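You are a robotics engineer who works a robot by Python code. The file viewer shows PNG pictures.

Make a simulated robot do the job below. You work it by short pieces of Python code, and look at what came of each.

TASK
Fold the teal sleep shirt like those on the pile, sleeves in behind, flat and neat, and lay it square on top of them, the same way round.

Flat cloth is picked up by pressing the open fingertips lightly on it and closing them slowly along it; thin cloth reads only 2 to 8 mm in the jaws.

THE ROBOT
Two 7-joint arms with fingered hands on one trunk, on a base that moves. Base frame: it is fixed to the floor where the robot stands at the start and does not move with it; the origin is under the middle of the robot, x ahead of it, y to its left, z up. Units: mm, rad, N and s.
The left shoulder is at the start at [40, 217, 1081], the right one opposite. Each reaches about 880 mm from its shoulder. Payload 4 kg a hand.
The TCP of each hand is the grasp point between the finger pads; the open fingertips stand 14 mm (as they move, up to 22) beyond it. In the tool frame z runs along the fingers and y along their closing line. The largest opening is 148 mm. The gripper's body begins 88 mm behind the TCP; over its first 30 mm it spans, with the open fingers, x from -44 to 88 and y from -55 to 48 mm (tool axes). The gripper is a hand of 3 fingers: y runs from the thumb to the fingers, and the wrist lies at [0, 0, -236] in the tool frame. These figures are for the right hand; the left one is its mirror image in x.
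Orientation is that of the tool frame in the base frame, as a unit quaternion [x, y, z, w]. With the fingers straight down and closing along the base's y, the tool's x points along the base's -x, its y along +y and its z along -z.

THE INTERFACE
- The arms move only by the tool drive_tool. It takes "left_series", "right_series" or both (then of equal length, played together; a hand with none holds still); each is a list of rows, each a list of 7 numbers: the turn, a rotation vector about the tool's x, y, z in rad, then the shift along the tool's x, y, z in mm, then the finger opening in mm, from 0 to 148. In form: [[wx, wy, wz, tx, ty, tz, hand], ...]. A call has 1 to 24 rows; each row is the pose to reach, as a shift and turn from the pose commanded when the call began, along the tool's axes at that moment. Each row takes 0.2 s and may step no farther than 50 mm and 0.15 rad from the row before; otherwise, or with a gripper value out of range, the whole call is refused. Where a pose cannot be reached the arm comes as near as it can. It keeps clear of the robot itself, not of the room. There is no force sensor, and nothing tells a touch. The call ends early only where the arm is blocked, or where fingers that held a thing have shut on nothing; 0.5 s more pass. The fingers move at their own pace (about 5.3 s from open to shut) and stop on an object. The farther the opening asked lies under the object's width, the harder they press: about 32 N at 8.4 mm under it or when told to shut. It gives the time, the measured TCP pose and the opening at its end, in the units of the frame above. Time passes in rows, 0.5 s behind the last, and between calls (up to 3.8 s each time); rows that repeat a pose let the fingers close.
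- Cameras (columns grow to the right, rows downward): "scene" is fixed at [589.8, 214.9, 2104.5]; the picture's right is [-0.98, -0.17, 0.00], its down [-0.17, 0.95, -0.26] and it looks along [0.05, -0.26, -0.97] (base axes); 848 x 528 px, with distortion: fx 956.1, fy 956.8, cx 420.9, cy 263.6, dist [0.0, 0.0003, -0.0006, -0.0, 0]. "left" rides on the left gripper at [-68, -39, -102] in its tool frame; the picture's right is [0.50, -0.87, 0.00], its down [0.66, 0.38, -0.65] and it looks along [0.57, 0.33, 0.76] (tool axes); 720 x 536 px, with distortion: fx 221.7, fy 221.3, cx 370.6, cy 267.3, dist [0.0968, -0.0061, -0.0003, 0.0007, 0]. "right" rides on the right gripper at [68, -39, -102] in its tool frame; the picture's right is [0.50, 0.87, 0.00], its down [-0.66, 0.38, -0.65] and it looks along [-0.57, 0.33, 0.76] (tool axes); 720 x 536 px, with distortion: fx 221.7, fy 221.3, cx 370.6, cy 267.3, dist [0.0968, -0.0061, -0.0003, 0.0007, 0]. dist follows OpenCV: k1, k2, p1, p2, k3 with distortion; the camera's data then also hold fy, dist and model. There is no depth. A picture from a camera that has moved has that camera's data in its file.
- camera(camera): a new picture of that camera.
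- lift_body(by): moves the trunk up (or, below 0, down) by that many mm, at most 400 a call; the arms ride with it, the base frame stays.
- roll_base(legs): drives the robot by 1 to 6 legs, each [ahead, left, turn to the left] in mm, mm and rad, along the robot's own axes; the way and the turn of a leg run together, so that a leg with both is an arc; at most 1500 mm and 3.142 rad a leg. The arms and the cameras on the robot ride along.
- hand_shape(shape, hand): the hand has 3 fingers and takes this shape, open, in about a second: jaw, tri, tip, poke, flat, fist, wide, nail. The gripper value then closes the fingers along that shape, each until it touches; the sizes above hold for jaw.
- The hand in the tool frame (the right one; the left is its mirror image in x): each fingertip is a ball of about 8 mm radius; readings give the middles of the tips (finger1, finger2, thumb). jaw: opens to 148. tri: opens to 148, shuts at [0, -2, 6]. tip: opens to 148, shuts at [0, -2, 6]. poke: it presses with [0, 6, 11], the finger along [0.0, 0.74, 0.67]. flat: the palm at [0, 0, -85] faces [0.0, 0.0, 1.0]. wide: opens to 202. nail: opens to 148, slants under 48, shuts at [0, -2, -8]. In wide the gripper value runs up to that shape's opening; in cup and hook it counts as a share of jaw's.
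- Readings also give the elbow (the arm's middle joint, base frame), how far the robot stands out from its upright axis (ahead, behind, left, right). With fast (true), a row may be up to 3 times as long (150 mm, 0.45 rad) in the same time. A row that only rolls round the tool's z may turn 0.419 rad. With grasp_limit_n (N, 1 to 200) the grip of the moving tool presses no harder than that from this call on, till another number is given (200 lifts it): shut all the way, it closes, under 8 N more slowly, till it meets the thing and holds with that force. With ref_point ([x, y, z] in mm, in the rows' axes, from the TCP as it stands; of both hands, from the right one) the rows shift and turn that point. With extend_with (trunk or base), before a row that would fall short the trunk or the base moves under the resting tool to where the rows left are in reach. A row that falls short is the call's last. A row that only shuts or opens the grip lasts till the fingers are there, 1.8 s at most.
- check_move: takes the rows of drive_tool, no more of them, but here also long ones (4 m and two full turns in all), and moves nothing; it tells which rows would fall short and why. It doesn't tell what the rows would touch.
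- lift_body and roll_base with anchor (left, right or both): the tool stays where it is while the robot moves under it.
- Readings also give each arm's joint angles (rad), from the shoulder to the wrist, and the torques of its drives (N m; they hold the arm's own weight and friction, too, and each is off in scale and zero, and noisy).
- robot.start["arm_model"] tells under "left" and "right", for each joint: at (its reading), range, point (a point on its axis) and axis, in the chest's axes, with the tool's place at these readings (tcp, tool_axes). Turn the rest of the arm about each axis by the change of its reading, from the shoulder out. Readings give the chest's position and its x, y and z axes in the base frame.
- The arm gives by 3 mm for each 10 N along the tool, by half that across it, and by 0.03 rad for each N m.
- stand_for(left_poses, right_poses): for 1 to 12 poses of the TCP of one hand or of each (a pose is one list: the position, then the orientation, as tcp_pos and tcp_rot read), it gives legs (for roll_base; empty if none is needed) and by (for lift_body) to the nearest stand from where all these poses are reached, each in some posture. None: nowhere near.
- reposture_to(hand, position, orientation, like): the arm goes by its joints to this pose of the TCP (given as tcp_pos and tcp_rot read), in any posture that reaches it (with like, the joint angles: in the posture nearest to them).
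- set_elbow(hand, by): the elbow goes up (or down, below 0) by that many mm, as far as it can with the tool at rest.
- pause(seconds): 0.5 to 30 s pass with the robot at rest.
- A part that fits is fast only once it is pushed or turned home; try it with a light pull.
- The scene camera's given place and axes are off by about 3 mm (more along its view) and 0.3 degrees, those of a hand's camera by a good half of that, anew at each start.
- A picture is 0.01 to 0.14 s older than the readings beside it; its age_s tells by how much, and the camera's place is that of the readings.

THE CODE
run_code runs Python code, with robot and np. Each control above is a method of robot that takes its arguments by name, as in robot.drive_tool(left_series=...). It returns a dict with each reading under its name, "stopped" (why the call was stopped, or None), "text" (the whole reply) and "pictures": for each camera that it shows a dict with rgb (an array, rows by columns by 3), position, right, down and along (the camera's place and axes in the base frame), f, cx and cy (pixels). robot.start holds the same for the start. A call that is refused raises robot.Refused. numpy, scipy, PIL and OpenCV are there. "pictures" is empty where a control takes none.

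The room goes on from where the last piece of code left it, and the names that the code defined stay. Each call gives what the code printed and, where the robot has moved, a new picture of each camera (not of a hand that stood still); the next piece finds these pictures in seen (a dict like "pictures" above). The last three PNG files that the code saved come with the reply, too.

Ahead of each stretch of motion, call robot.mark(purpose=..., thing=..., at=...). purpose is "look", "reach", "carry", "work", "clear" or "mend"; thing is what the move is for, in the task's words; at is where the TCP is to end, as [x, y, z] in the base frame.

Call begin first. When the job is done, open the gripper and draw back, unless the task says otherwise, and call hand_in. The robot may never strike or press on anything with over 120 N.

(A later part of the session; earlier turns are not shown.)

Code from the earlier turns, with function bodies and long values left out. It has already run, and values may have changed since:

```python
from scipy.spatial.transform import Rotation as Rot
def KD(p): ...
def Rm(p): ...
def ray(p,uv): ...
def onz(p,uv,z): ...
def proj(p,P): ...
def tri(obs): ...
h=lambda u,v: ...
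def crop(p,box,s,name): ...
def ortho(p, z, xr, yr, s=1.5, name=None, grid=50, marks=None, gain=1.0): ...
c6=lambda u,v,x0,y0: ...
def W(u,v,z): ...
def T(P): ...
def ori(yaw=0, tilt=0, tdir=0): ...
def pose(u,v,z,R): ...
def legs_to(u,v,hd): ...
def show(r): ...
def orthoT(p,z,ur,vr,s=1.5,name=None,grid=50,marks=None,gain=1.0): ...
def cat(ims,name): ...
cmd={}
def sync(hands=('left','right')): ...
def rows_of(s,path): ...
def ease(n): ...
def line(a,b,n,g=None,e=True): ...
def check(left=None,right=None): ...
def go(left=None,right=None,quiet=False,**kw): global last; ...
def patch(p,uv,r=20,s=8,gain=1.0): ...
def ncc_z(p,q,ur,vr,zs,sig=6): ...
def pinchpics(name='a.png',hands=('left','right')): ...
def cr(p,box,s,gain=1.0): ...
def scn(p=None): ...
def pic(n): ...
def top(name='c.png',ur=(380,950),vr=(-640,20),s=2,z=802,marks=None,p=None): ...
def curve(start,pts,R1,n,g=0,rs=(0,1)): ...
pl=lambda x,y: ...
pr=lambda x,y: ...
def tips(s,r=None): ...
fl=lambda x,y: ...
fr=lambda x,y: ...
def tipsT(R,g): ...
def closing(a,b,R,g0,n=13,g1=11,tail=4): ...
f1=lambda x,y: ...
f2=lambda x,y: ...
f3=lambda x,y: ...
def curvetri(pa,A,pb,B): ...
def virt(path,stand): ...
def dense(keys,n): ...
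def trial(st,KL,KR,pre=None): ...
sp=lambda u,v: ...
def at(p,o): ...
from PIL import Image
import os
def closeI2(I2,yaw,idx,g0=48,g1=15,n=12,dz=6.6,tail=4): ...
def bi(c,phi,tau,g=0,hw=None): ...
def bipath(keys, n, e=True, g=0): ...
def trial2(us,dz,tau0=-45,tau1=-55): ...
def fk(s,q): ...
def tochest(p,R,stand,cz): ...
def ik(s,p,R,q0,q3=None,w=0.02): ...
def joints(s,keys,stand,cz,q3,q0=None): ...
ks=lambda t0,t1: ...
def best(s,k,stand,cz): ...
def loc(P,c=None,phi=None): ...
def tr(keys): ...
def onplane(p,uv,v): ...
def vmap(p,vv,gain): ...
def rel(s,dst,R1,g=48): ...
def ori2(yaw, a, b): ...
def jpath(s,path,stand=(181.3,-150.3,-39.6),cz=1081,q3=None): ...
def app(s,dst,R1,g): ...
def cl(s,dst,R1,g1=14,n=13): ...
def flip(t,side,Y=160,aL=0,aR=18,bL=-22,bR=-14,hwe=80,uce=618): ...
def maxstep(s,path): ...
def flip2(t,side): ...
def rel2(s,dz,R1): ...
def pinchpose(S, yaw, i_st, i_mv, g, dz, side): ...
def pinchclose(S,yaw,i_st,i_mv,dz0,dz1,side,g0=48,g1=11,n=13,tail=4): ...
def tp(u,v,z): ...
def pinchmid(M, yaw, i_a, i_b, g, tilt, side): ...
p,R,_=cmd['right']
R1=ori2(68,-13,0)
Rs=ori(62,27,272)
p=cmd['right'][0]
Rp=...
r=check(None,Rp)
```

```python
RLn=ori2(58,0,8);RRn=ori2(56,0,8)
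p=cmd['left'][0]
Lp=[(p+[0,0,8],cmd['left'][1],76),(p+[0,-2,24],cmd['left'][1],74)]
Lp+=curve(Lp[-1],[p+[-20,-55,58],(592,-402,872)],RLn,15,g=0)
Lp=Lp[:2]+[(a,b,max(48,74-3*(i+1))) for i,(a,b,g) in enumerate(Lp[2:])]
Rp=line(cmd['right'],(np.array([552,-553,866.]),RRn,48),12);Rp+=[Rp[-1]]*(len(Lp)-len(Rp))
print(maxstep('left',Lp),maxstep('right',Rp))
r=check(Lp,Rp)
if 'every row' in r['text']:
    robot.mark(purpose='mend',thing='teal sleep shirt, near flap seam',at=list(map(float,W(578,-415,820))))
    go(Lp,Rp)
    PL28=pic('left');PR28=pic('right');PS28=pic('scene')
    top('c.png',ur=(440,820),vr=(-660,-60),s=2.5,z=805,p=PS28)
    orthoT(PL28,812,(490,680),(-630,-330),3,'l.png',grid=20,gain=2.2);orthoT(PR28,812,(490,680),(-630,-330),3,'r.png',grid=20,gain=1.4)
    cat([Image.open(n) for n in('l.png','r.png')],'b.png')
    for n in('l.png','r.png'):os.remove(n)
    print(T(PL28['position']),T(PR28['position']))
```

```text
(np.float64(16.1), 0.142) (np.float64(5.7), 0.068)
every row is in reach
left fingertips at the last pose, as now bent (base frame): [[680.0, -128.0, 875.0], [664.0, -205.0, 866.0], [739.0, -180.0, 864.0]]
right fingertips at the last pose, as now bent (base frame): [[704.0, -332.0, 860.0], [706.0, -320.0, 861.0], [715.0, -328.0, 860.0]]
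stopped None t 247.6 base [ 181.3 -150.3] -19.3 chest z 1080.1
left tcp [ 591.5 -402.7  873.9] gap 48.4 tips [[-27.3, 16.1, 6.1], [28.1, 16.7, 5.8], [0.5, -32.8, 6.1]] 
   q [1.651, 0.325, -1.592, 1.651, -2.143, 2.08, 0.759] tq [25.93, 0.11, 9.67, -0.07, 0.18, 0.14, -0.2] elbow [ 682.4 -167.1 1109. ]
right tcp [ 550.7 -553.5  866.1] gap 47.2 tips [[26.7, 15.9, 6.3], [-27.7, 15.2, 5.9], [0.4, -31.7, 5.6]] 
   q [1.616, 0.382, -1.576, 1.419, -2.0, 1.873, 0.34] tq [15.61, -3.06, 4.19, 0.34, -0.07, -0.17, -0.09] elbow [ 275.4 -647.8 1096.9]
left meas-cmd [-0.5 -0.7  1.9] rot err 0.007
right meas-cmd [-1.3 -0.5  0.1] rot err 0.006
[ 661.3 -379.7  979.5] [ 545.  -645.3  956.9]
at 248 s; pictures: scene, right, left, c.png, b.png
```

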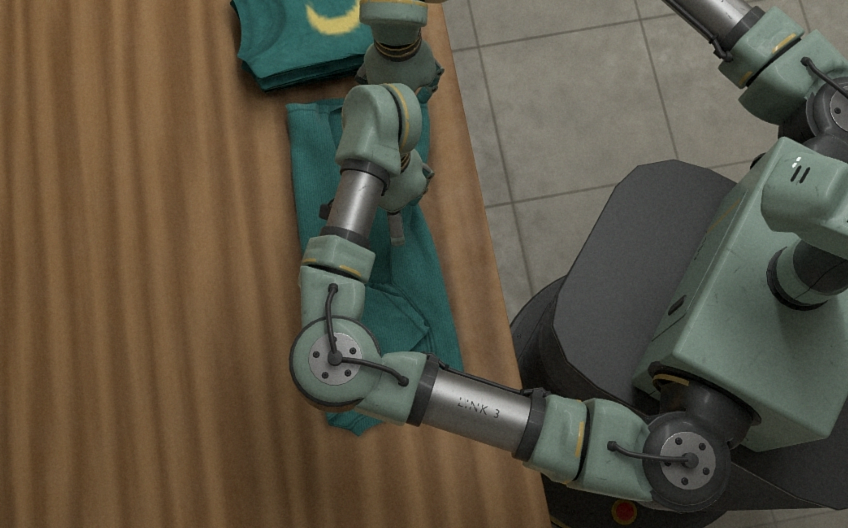

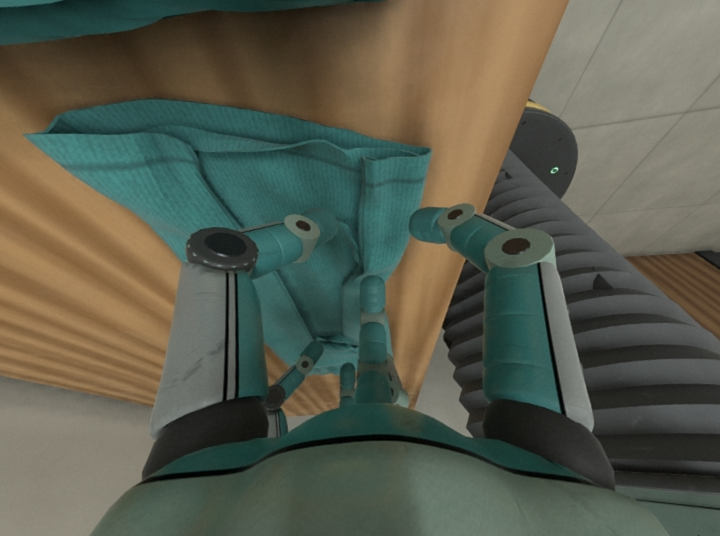

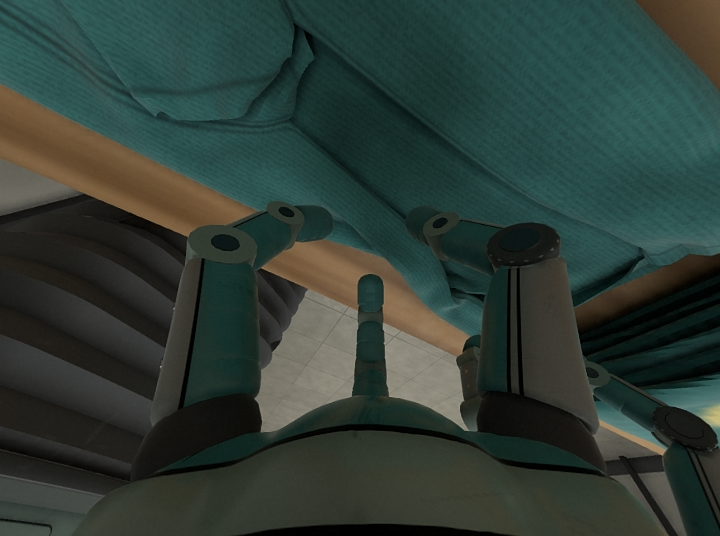

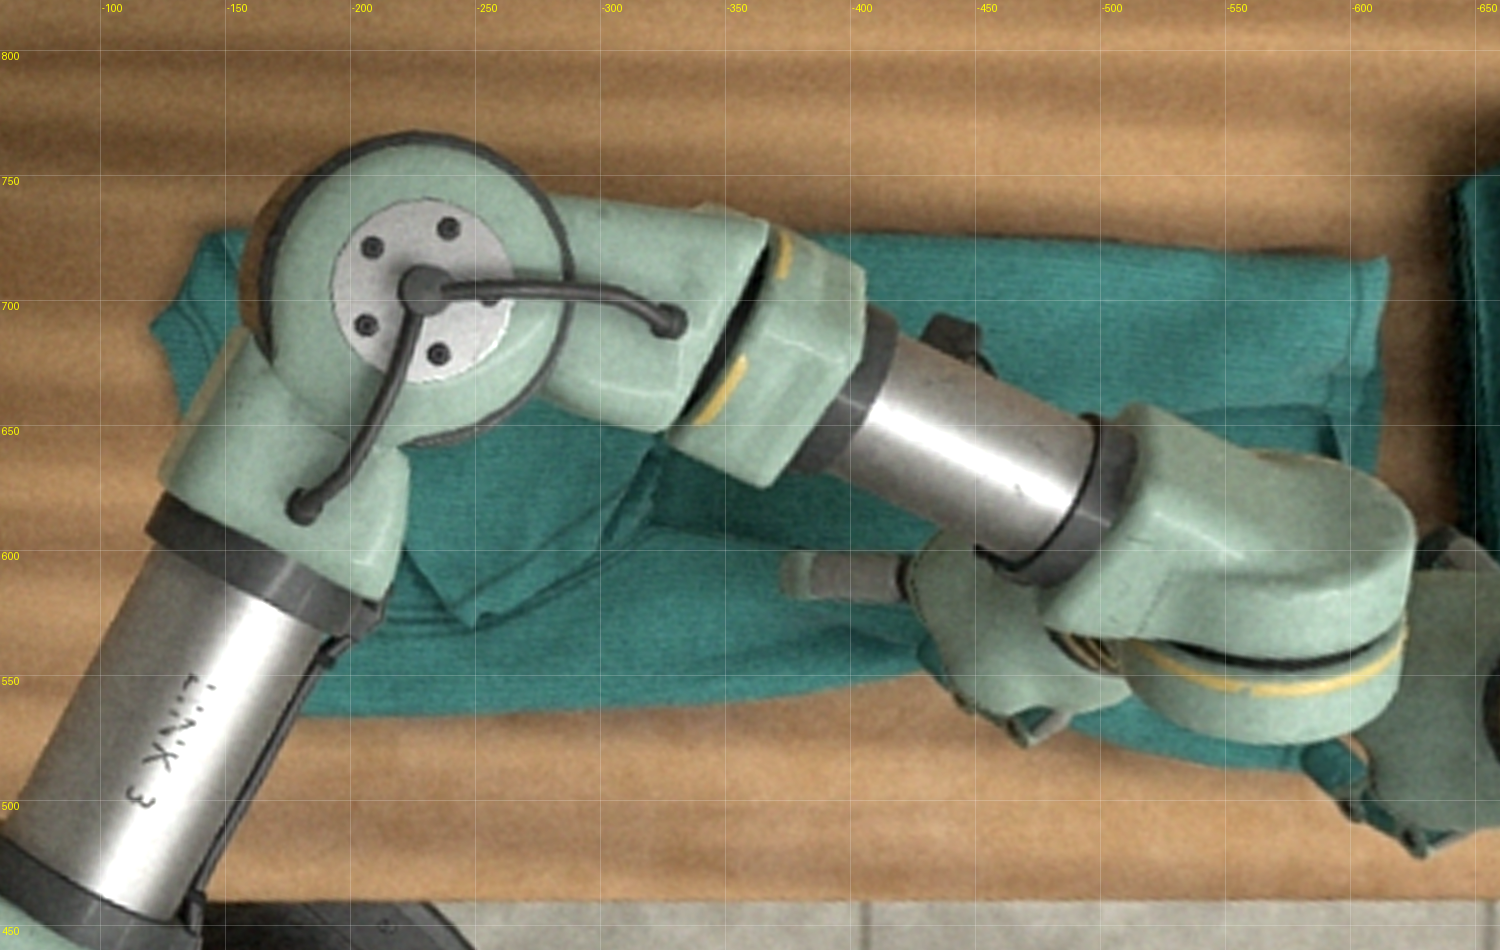

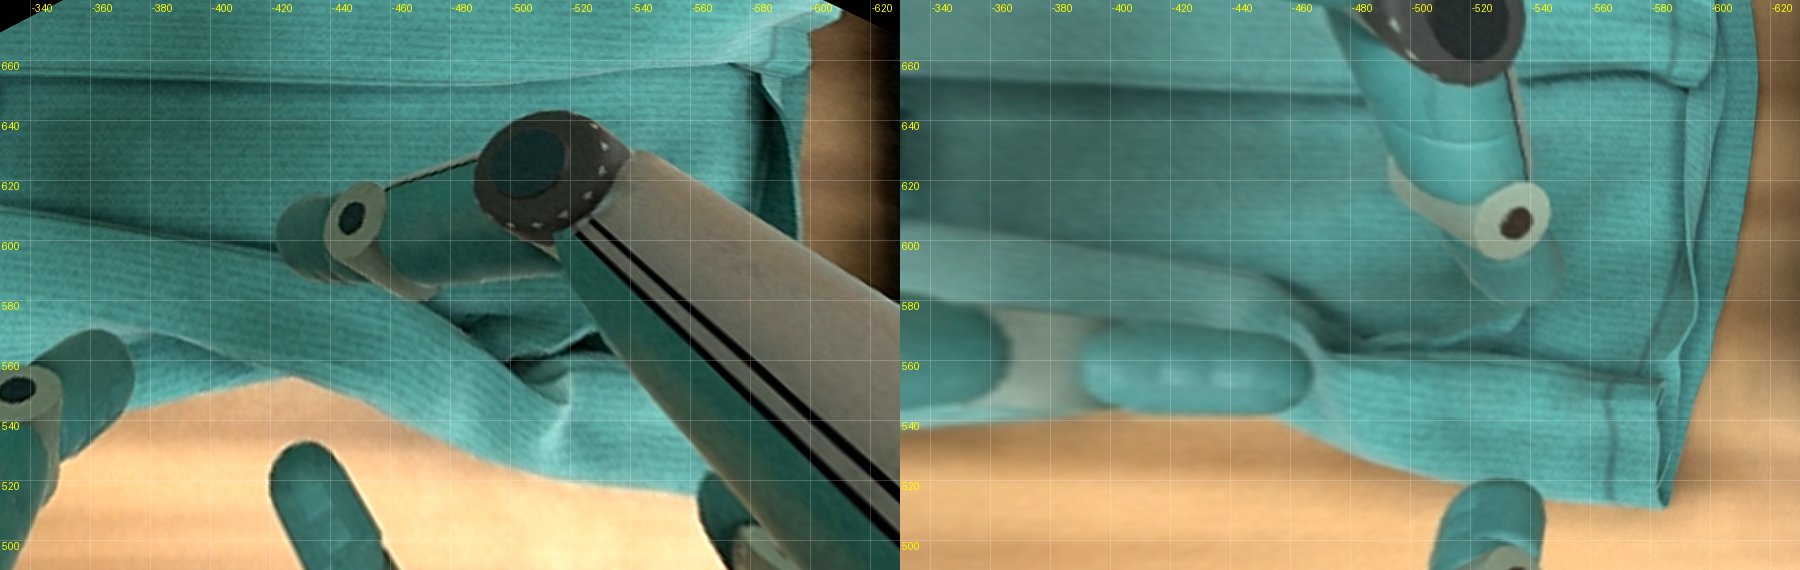

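```python
SL=np.array([567,-418,814.8]);SR=np.array([527,-563,811.6])
PLp=pinchpose(SL,50,0,2,48,-1.0,9);PRp=pinchpose(SR,54,0,2,48,2.4,9)
print((PLp[0]+tipsT(PLp[1],48)).round(1),(PRp[0]+tipsT(PRp[1],48)).round(1))
Lp=line(cmd['left'],PLp,6,g=48)+pinchclose(SL,50,0,2,-1,-1,9,g1=12)
Rp=line(cmd['right'],PRp,6,g=48)+pinchclose(SR,54,0,2,2.4,2.2,9,g1=12)
r=check(Lp,Rp)
if 'every row' in r['text']:
    go(Lp,Rp,grasp_limit_n=6)
    PL29=pic('left');PR29=pic('right')
    cat([cr(PL29,(250,140,490,350),3.7,2.2),cr(PR29,(250,140,490,350),3.7,1.5)],'a.png')
```

```text
[[ 567.  -418.   814.8]
 [ 602.7 -376.1  821.8]
 [ 621.6 -427.6  813.8]] [[ 527.  -563.   811.6]
 [ 559.2 -518.7  820.3]
 [ 582.1 -568.8  814. ]]
every row is in reach
left fingertips at the last pose, as now bent (base frame): [[682.0, -155.0, 822.0], [663.0, -207.0, 816.0], [718.0, -197.0, 813.0]]
right fingertips at the last pose, as now bent (base frame): [[676.0, -357.0, 809.0], [691.0, -305.0, 819.0], [730.0, -344.0, 814.0]]
stopped None t 252.7 base [ 181.3 -150.3] -19.3 chest z 1080.1
left tcp [ 579.9 -414.4  822.7] gap 15.7 tips [[-6.6, 3.9, 3.3], [6.3, 4.3, 3.0], [-0.3, -11.8, 2.7]] 
   q [1.574, 0.267, -1.648, 1.597, -2.157, 2.002, 0.66] tq [26.9, -0.41, 9.35, 0.14, 0.23, 0.12, -0.25] elbow [ 673.2 -186.1 1080. ]
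right tcp [ 538.1 -558.1  819.7] gap 14.0 tips [[7.2, 4.0, 3.1], [-5.6, 3.6, 2.0], [0.1, -12.4, 3.3]] 
   q [1.491, 0.49, -1.525, 1.574, -2.066, 1.705, 0.48] tq [14.89, -2.92, 4.62, 1.22, -0.12, -0.17, -0.11] elbow [ 240.6 -666.9 1055. ]
left meas-cmd [-0.3 -0.2  1.4] rot err 0.003
right meas-cmd [-0.9  0.2  0. ] rot err 0.005
at 253 s; pictures: scene, right, left, a.png
```

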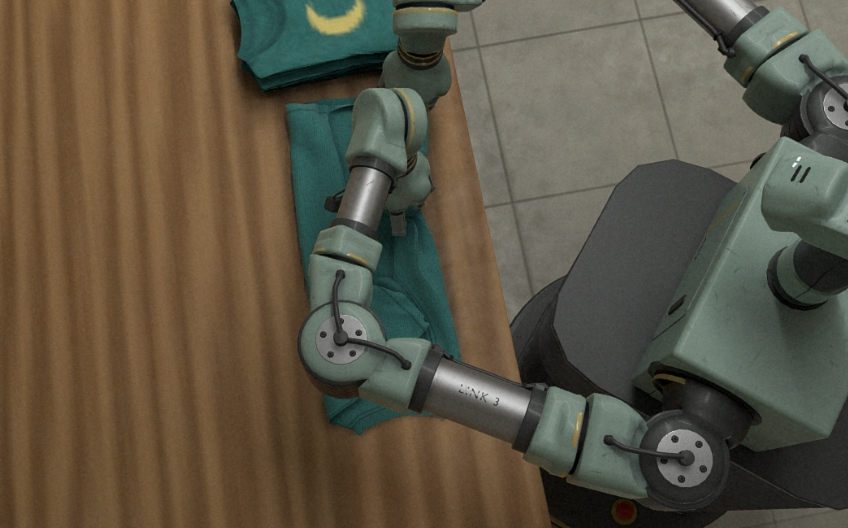

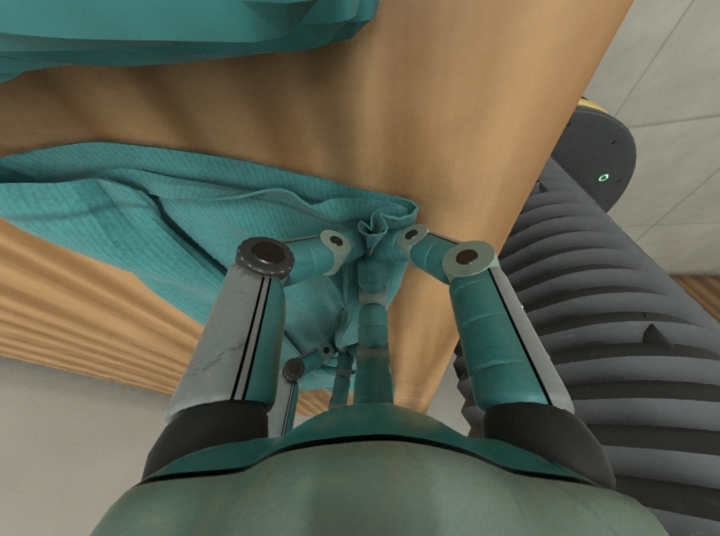

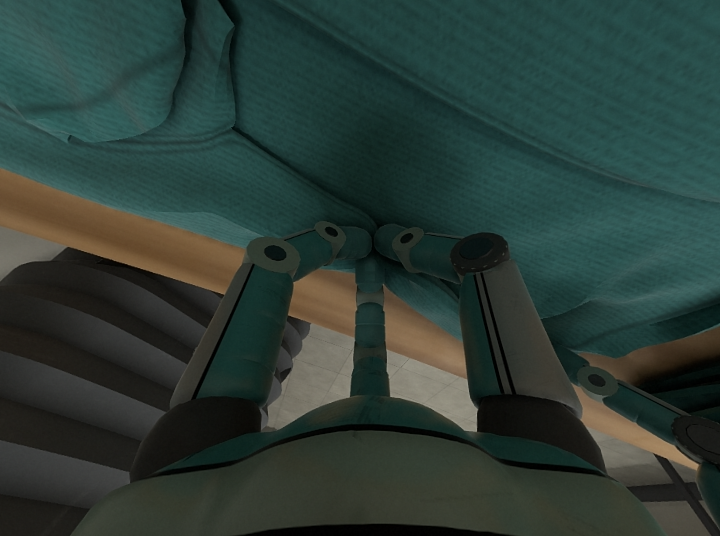

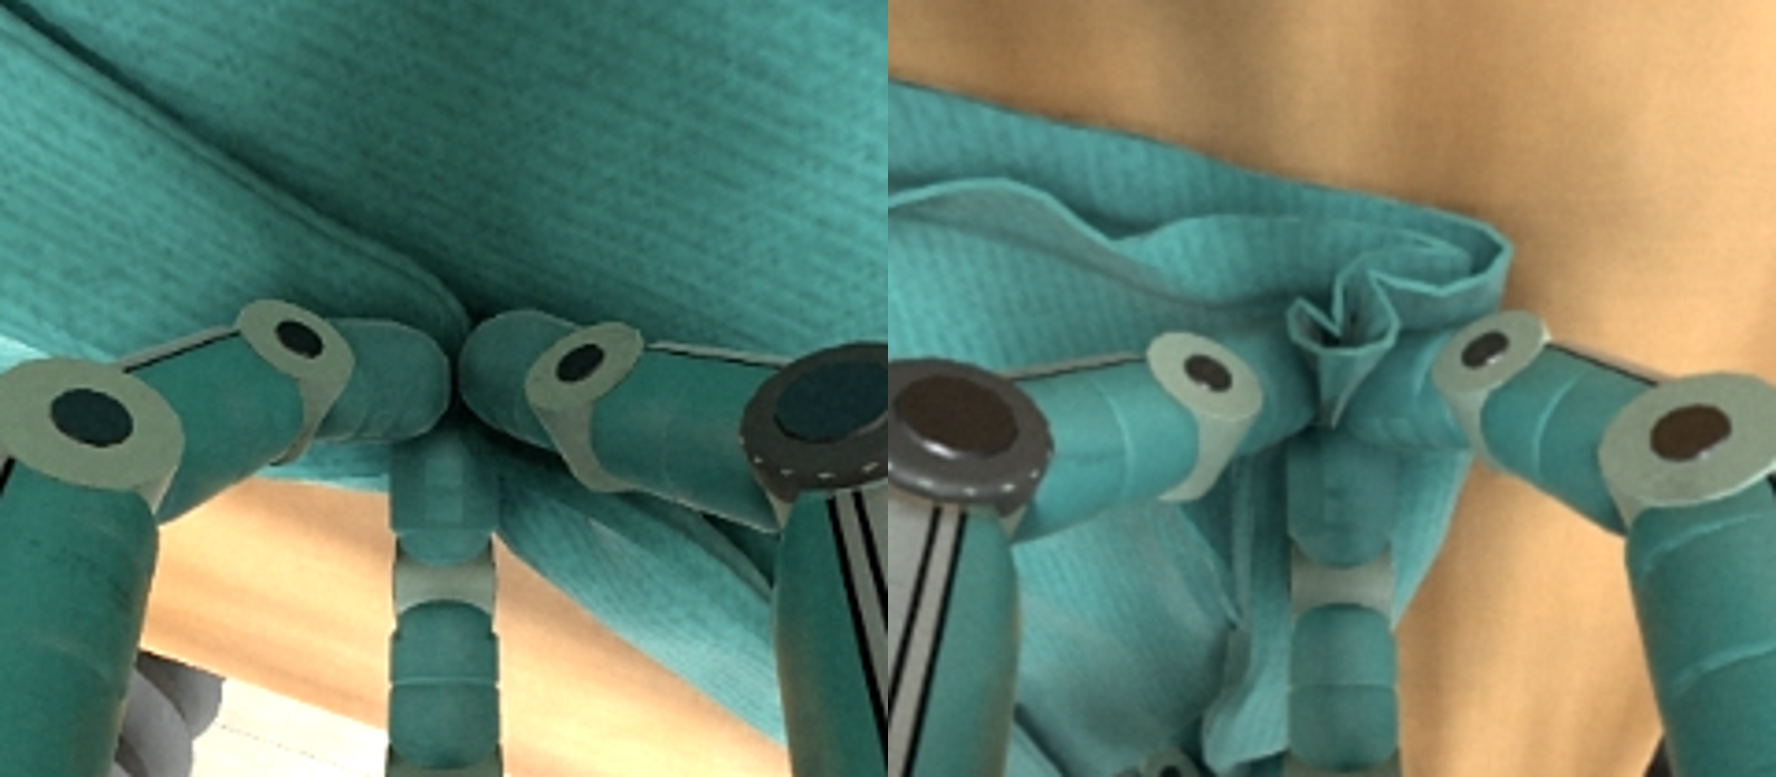

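```python
pl_,Rl,_=cmd['left'];pr_,Rr,_=cmd['right']
Lp=curve(cmd['left'],[pl_+[-12,0,28],(535,-416,880)],ori2(56,0,6),9,g=0)
Rp=curve(cmd['right'],[pr_+[-6,-2,24],(520,-566,868)],ori2(58,0,6),9,g=0)
r=check(Lp,Rp)
if 'every row' in r['text']:
    go(Lp,Rp)
    PL30=pic('left');PR30=pic('right');PS30=pic('scene')
    cat([cr(PL30,(150,60,600,380),2,2.2),cr(PR30,(150,80,600,400),2,1.5)],'a.png')
```

```text
every row is in reach
left fingertips at the last pose, as now bent (base frame): [[644.0, -196.0, 879.0], [641.0, -210.0, 878.0], [658.0, -207.0, 878.0]]
right fingertips at the last pose, as now bent (base frame): [[678.0, -356.0, 865.0], [681.0, -344.0, 867.0], [695.0, -353.0, 863.0]]
stopped None t 255.2 base [ 181.3 -150.3] -19.3 chest z 1081.5
left tcp [ 535.  -416.2  881.4] gap 15.1 tips [[-5.3, 2.9, 2.0], [6.3, 3.3, 1.7], [-0.3, -10.9, 3.3]] 
   q [1.625, 0.244, -1.524, 1.738, -2.168, 2.101, 0.881] tq [25.77, -0.42, 9.75, -0.26, 0.25, 0.12, -0.29] elbow [ 668.6 -192.9 1103. ]
right tcp [ 518.6 -566.5  867.8] gap 9.7 tips [[6.7, 3.8, 3.3], [-5.7, 3.8, 3.9], [0.4, -11.3, 5.5]] 
   q [1.632, 0.476, -1.592, 1.56, -2.018, 1.861, 0.354] tq [15.15, -2.9, 4.52, 0.54, -0.09, -0.14, -0.12] elbow [ 245.7 -664.5 1102. ]
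left meas-cmd [ 0.  -0.2  1.4] rot err 0.008
right meas-cmd [-1.4 -0.5 -0.2] rot err 0.003
at 255 s; pictures: scene, right, left, a.png
```

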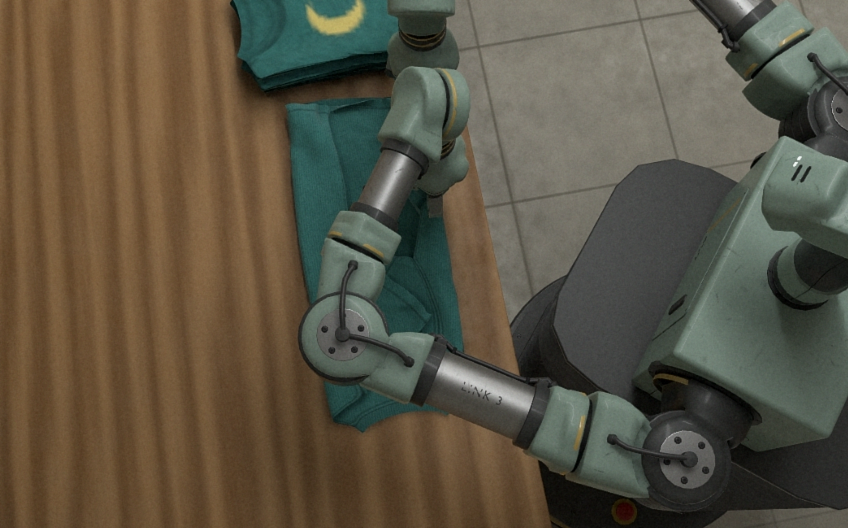

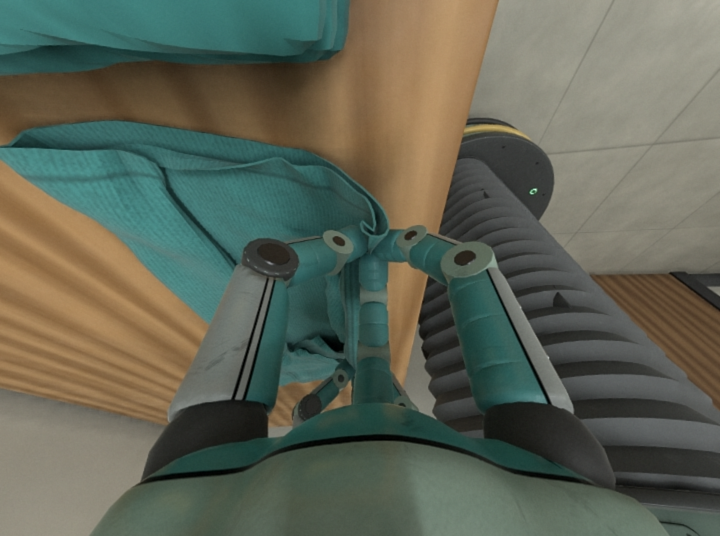

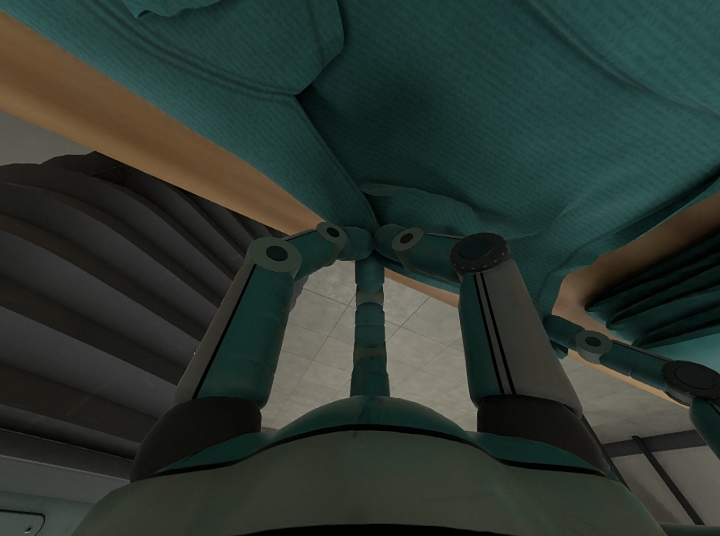

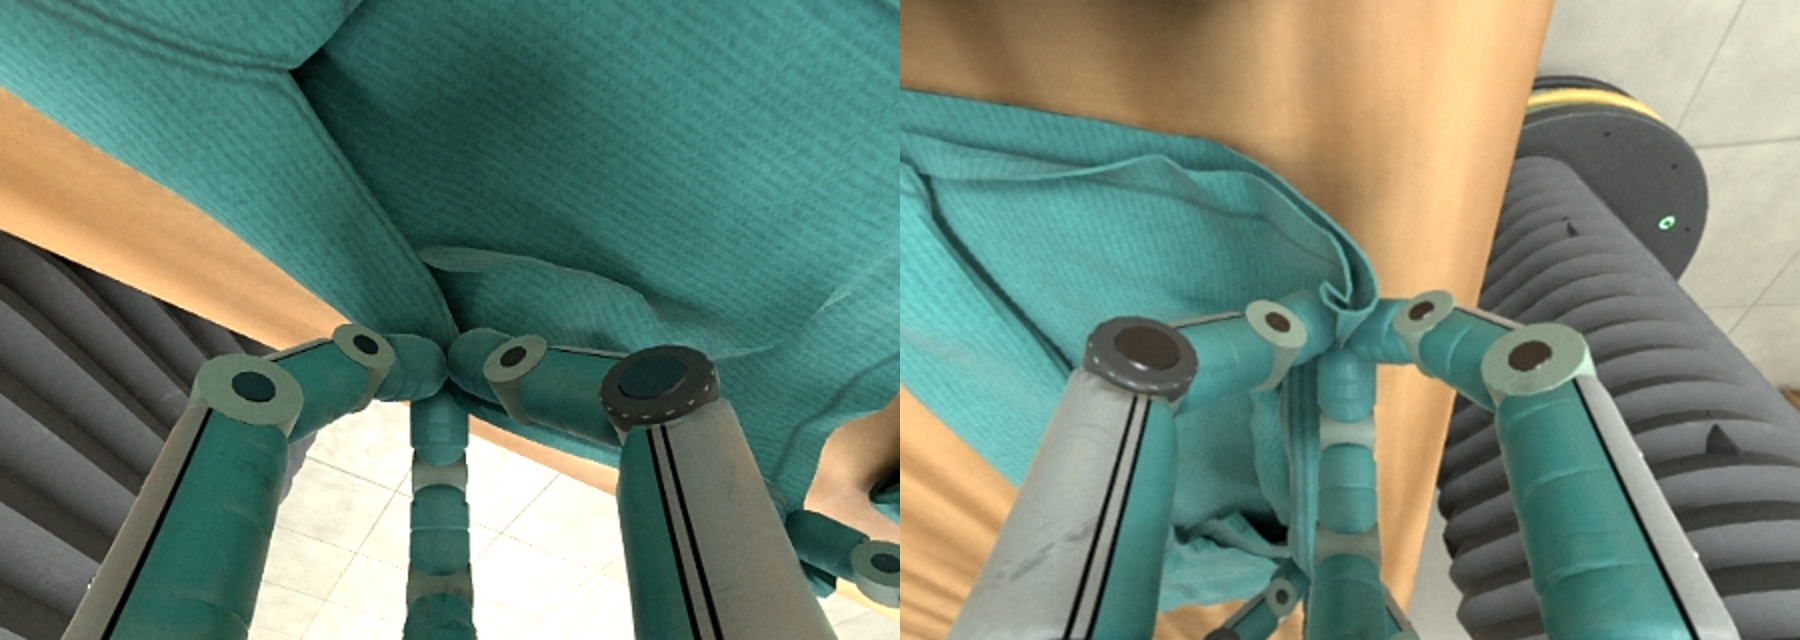

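```python
Lp=line(cmd['left'],(np.array([516,-413,898.]),cmd['left'][1],0),5,g=0)
Rp=line(cmd['right'],(np.array([512,-565,872.]),cmd['right'][1],0),5,g=0)
r=check(Lp,Rp)
if 'every row' in r['text']:
    go(Lp,Rp)
    PL31=pic('left');PR31=pic('right');PS31=pic('scene')
    cat([cr(PL31,(150,20,600,380),2,2.2),cr(PR31,(150,80,600,400),2,1.5)],'a.png')
```

```text
every row is in reach
left fingertips at the last pose, as now bent (base frame): [[626.0, -201.0, 898.0], [622.0, -214.0, 897.0], [638.0, -210.0, 896.0]]
right fingertips at the last pose, as now bent (base frame): [[669.0, -357.0, 868.0], [673.0, -345.0, 869.0], [686.0, -354.0, 867.0]]
stopped None t 256.8 base [ 181.3 -150.3] -19.3 chest z 1081.5
left tcp [ 516.2 -413.5  899.6] gap 14.9 tips [[-5.3, 2.9, 2.0], [6.3, 3.3, 1.7], [-0.3, -10.9, 3.3]] 
   q [1.655, 0.222, -1.499, 1.775, -2.15, 2.133, 0.929] tq [25.8, -0.32, 9.99, -0.02, 0.32, 0.23, -0.21] elbow [ 663.9 -199.8 1115. ]
right tcp [ 511.  -565.1  872. ] gap 8.5 tips [[5.9, 4.3, 4.0], [-5.7, 3.8, 3.9], [0.4, -11.3, 5.5]] 
   q [1.639, 0.494, -1.588, 1.597, -2.016, 1.868, 0.368] tq [14.48, -2.58, 4.61, 0.75, -0.12, -0.15, -0.04] elbow [ 239.3 -667.5 1105.1]
left meas-cmd [ 0.2 -0.5  1.6] rot err 0.004
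right meas-cmd [-1.  -0.1  0. ] rot err 0.004
at 257 s; pictures: scene, right, left, a.png
```

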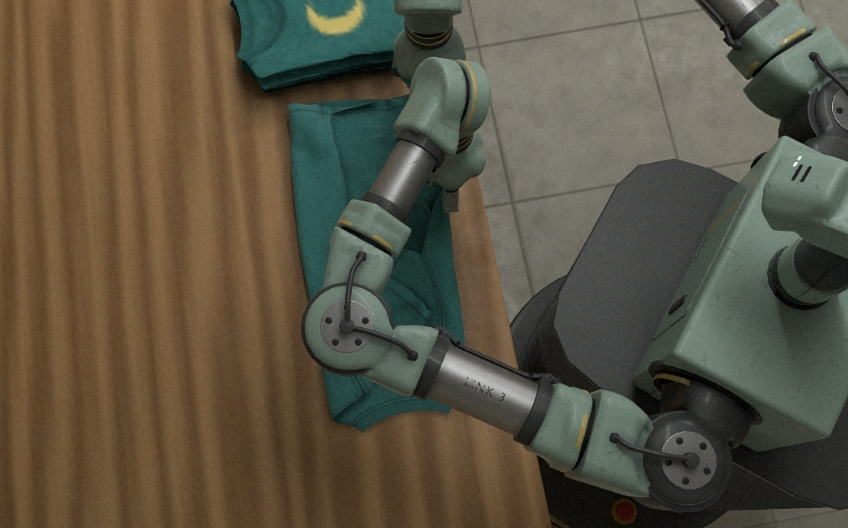

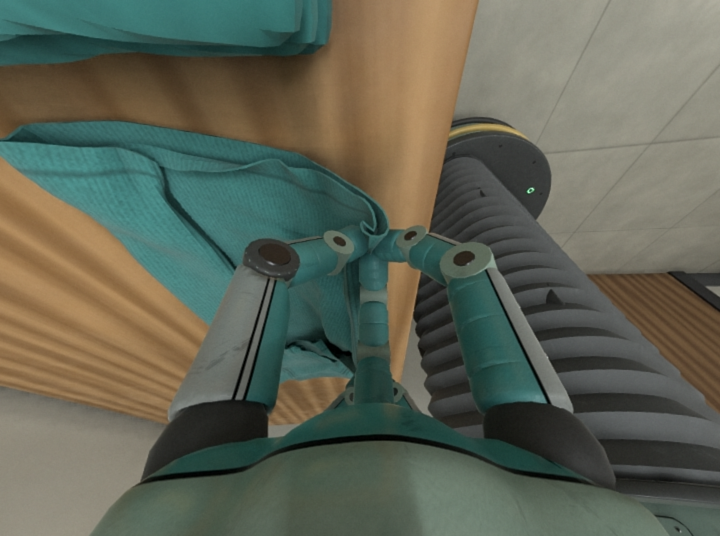

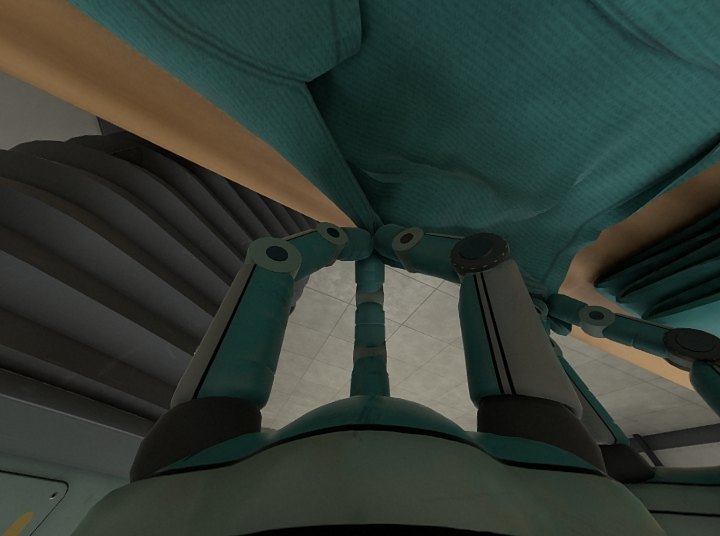

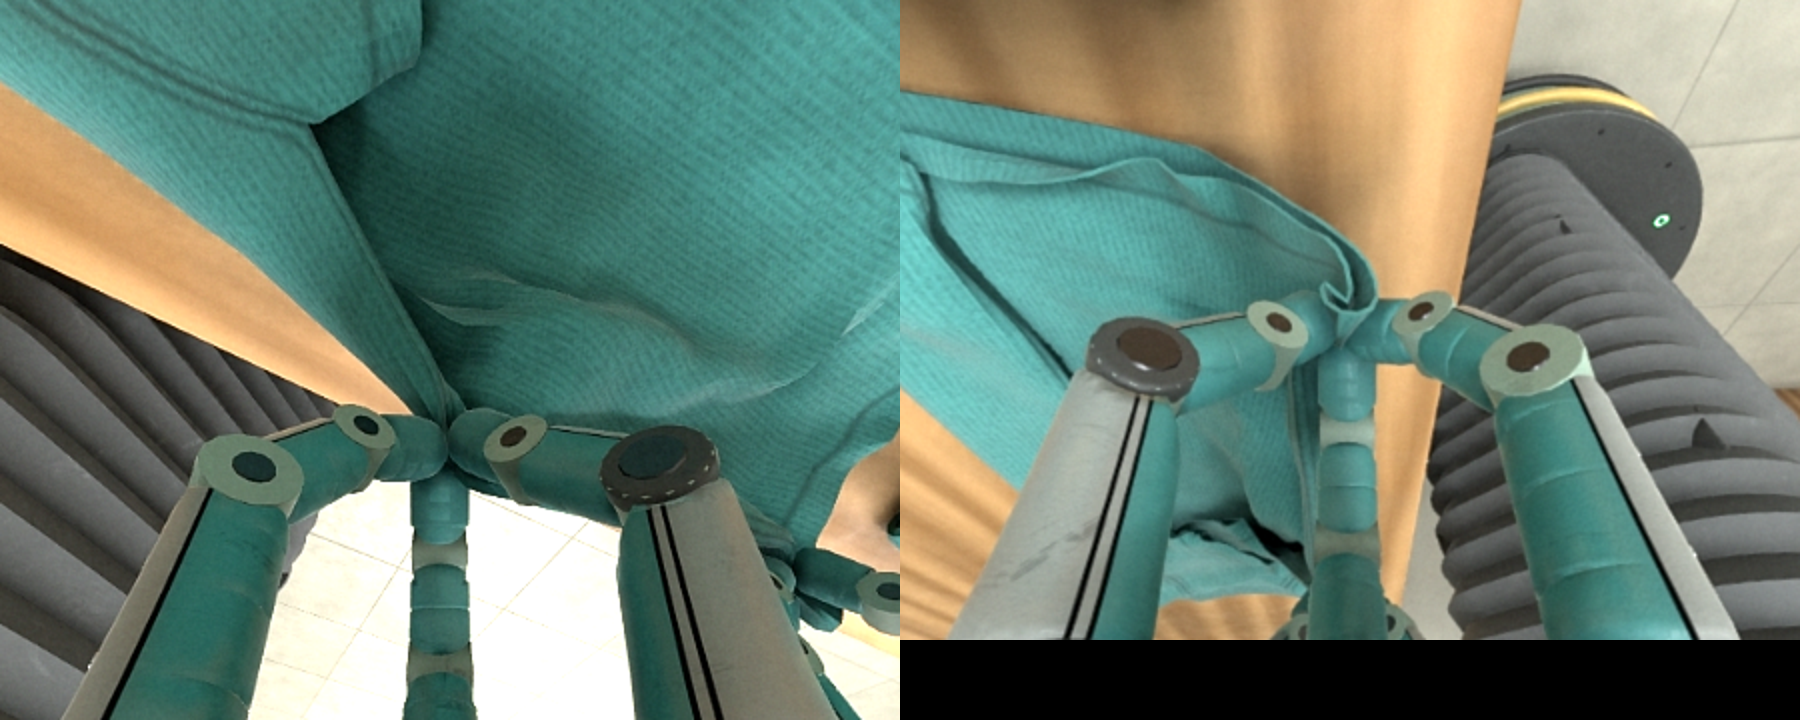

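```python
Lp=curve(cmd['left'],[(505,-414,872),(526,-417,864),(561,-420,849),(587,-421,824)],ori2(59,-8,6),14,g=0)
Rp=curve(cmd['right'],[(501,-567,860),(523,-571,856),(556,-576,843),(582,-578,822)],ori2(60,-6,6),14,g=0)
r=check(Lp,Rp)
if 'every row' in r['text']:
    go(Lp,Rp)
    PL32=pic('left');PR32=pic('right');PS32=pic('scene')
    top('c.png',ur=(440,820),vr=(-660,-60),s=2.5,z=805,p=PS32)
    orthoT(PL32,812,(490,740),(-630,-300),2.6,'l.png',grid=20,gain=2.2);orthoT(PR32,812,(490,740),(-630,-300),2.6,'r.png',grid=20,gain=1.4)
    cat([Image.open(n) for n in('l.png','r.png')],'b.png')
    for n in('l.png','r.png'):os.remove(n)
```

```text
every row is in reach
left fingertips at the last pose, as now bent (base frame): [[695.0, -185.0, 824.0], [691.0, -197.0, 824.0], [707.0, -193.0, 821.0]]
right fingertips at the last pose, as now bent (base frame): [[739.0, -345.0, 819.0], [742.0, -333.0, 819.0], [756.0, -342.0, 816.0]]
stopped None t 260.2 base [ 181.3 -150.3] -19.3 chest z 1081.3
left tcp [ 586.9 -420.9  825.9] gap 14.9 tips [[-5.3, 2.9, 2.0], [6.3, 3.3, 1.7], [-0.3, -10.9, 3.3]] 
   q [1.508, 0.319, -1.539, 1.545, -2.124, 1.986, 0.728] tq [26.63, -0.13, 9.94, 0.79, 0.34, 0.05, -0.26] elbow [ 681.7 -169.  1061. ]
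right tcp [ 581.5 -578.2  821.9] gap 8.5 tips [[5.9, 4.3, 4.0], [-5.7, 3.8, 3.9], [0.4, -11.3, 5.5]] 
   q [1.581, 0.22, -1.682, 1.07, -2.002, 1.899, 0.061] tq [16.18, -3.59, 3.78, 0.55, -0.2, -0.19, -0.08] elbow [ 322.7 -612.  1082. ]
left meas-cmd [-0.1  0.1  1.9] rot err 0.006
right meas-cmd [-0.5 -0.2 -0.1] rot err 0.005
at 260 s; pictures: scene, right, left, c.png, b.png
```

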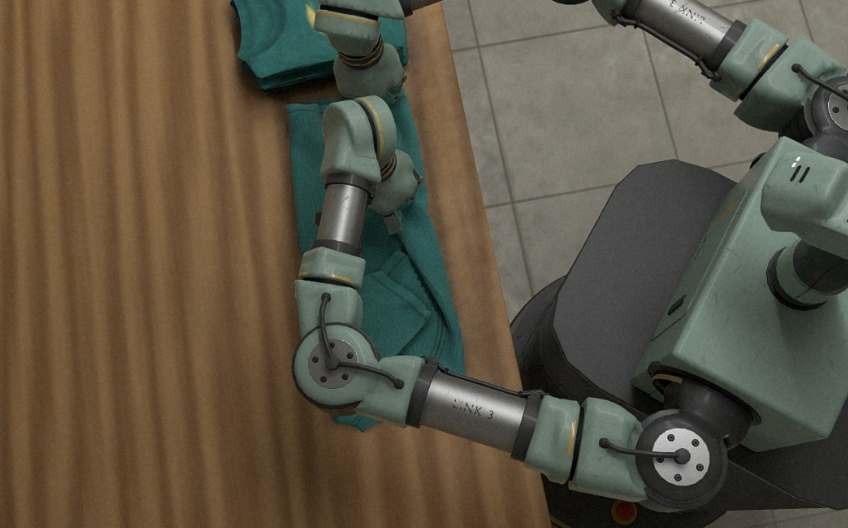

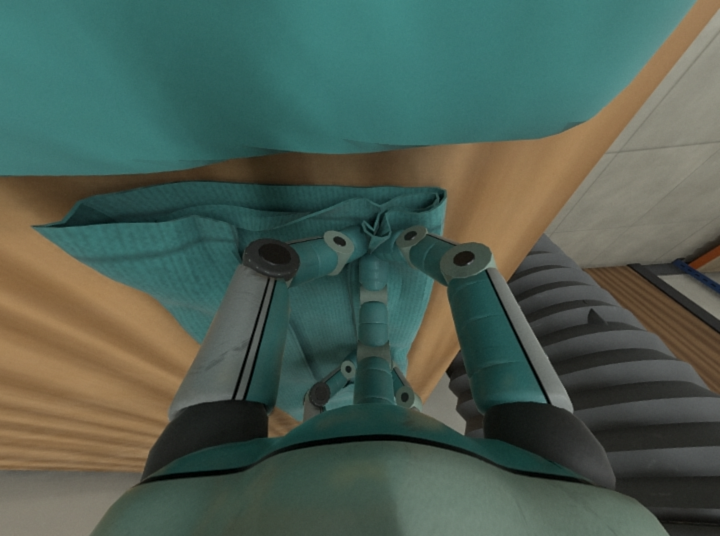

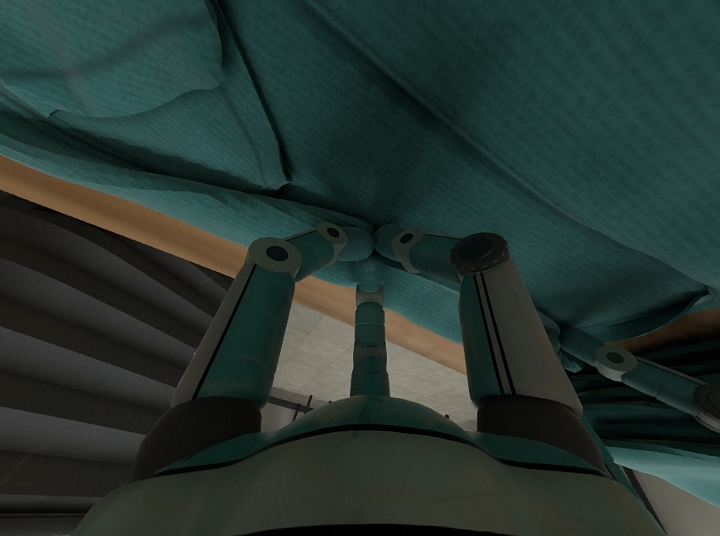

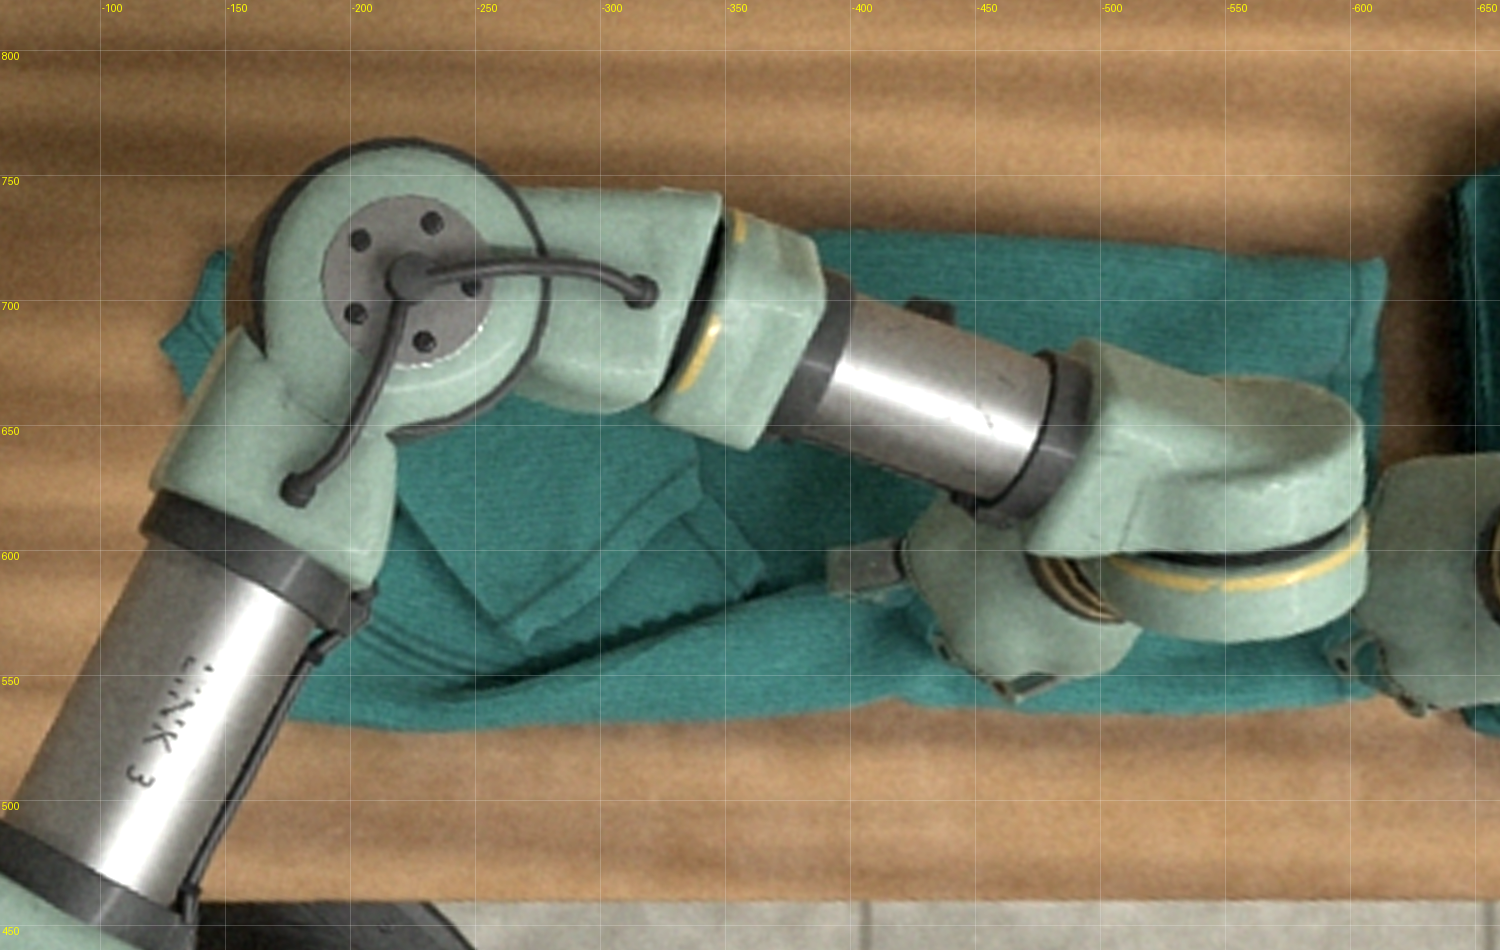

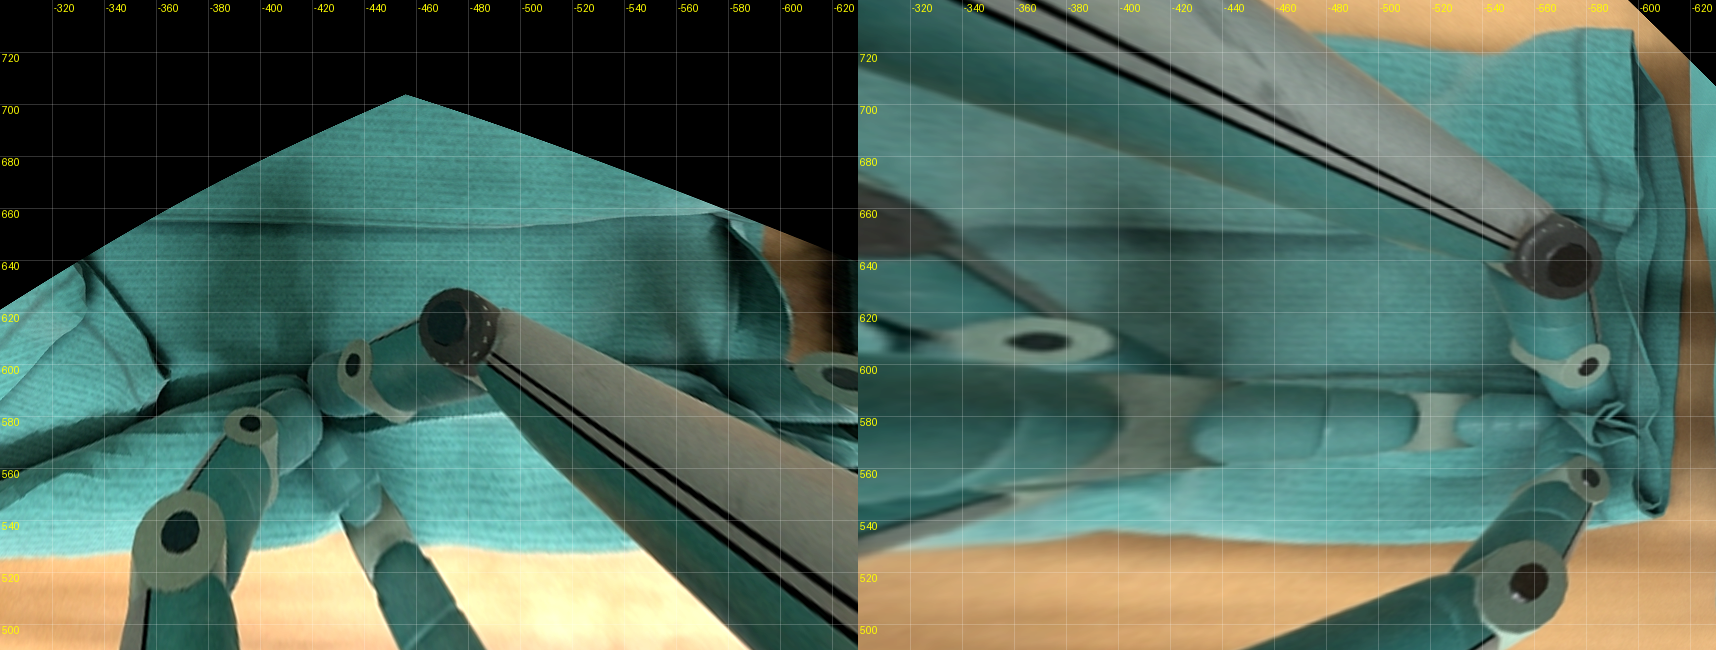

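```python
def rel3(s,i_st,g0,dzs=(-2,-2,-1,1,5,12,24),gs=(3,8,13,18,23,27,30)):
    p,R,_=cmd[s];S=p+tipsT(R,g0)[i_st]
    return [(S+[0,0,dz]-tipsT(R,g0+dg)[i_st],R,g0+dg) for dz,dg in zip(dzs,gs)]
Lp=rel3('left',0,15);Rp=rel3('right',0,10,dzs=(0,0,1,3,7,14,26))
print([round(float((p+tipsT(R,g))[:,2].min()),1) for p,R,g in Lp],[round(float((p+tipsT(R,g))[:,2].min()),1) for p,R,g in Rp])
Lp+=curve(Lp[-1],[Lp[-1][0]+[6,18,22],(615,-345,882)],ori(45,0),7,g=45)
Rp+=curve(Rp[-1],[Rp[-1][0]+[-8,6,18],(552,-562,880)],ori(40,0),7,g=46)
r=check(Lp,Rp)
if 'every row' in r['text']:
    go(Lp,Rp)
    PL33=pic('left');PR33=pic('right');PS33=pic('scene')
    top('c.png',ur=(440,820),vr=(-660,-60),s=2.5,z=805,p=PS33)
    orthoT(PL33,812,(490,740),(-480,-150),2.6,'l.png',grid=20,gain=2.2);orthoT(PR33,812,(490,740),(-630,-300),2.6,'r.png',grid=20,gain=1.4)
    cat([Image.open(n) for n in('l.png','r.png')],'b.png')
    for n in('l.png','r.png'):os.remove(n)
```

```text
[813.0, 812.4, 812.8, 814.2, 817.6, 824.1, 835.8] [813.9, 813.5, 814.0, 815.6, 819.1, 825.8, 837.5]
every row is in reach
left fingertips at the last pose, as now bent (base frame): [[697.0, -103.0, 881.0], [690.0, -115.0, 881.0], [707.0, -115.0, 880.0]]
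right fingertips at the last pose, as now bent (base frame): [[705.0, -338.0, 876.0], [711.0, -329.0, 876.0], [722.0, -341.0, 875.0]]
stopped None t 263.6 base [ 181.3 -150.3] -19.3 chest z 1076.7
left tcp [ 615.6 -345.2  883.1] gap 45.4 tips [[-26.5, 14.7, 4.9], [25.7, 14.6, 6.5], [-0.3, -30.2, 6.6]] 
   q [1.651, 0.574, -1.532, 1.925, -2.14, 1.981, 0.611] tq [24.81, -0.89, 9.12, -0.1, 0.13, 0.12, -0.23] elbow [ 711.2  -80.7 1104. ]
right tcp [ 551.7 -562.1  879.8] gap 45.7 tips [[26.7, 14.5, 6.3], [-27.1, 14.5, 5.9], [-0.3, -30.6, 6.0]] 
   q [1.672, 0.365, -1.6, 1.473, -2.103, 1.923, 0.66] tq [15.66, -3.04, 4.36, 0.26, -0.1, -0.12, -0.11] elbow [ 280.3 -643.2 1112. ]
left meas-cmd [ 0.6 -0.2  1.1] rot err 0.004
right meas-cmd [-0.3 -0.1 -0.2] rot err 0.005
at 264 s; pictures: scene, right, left, c.png, b.png
```

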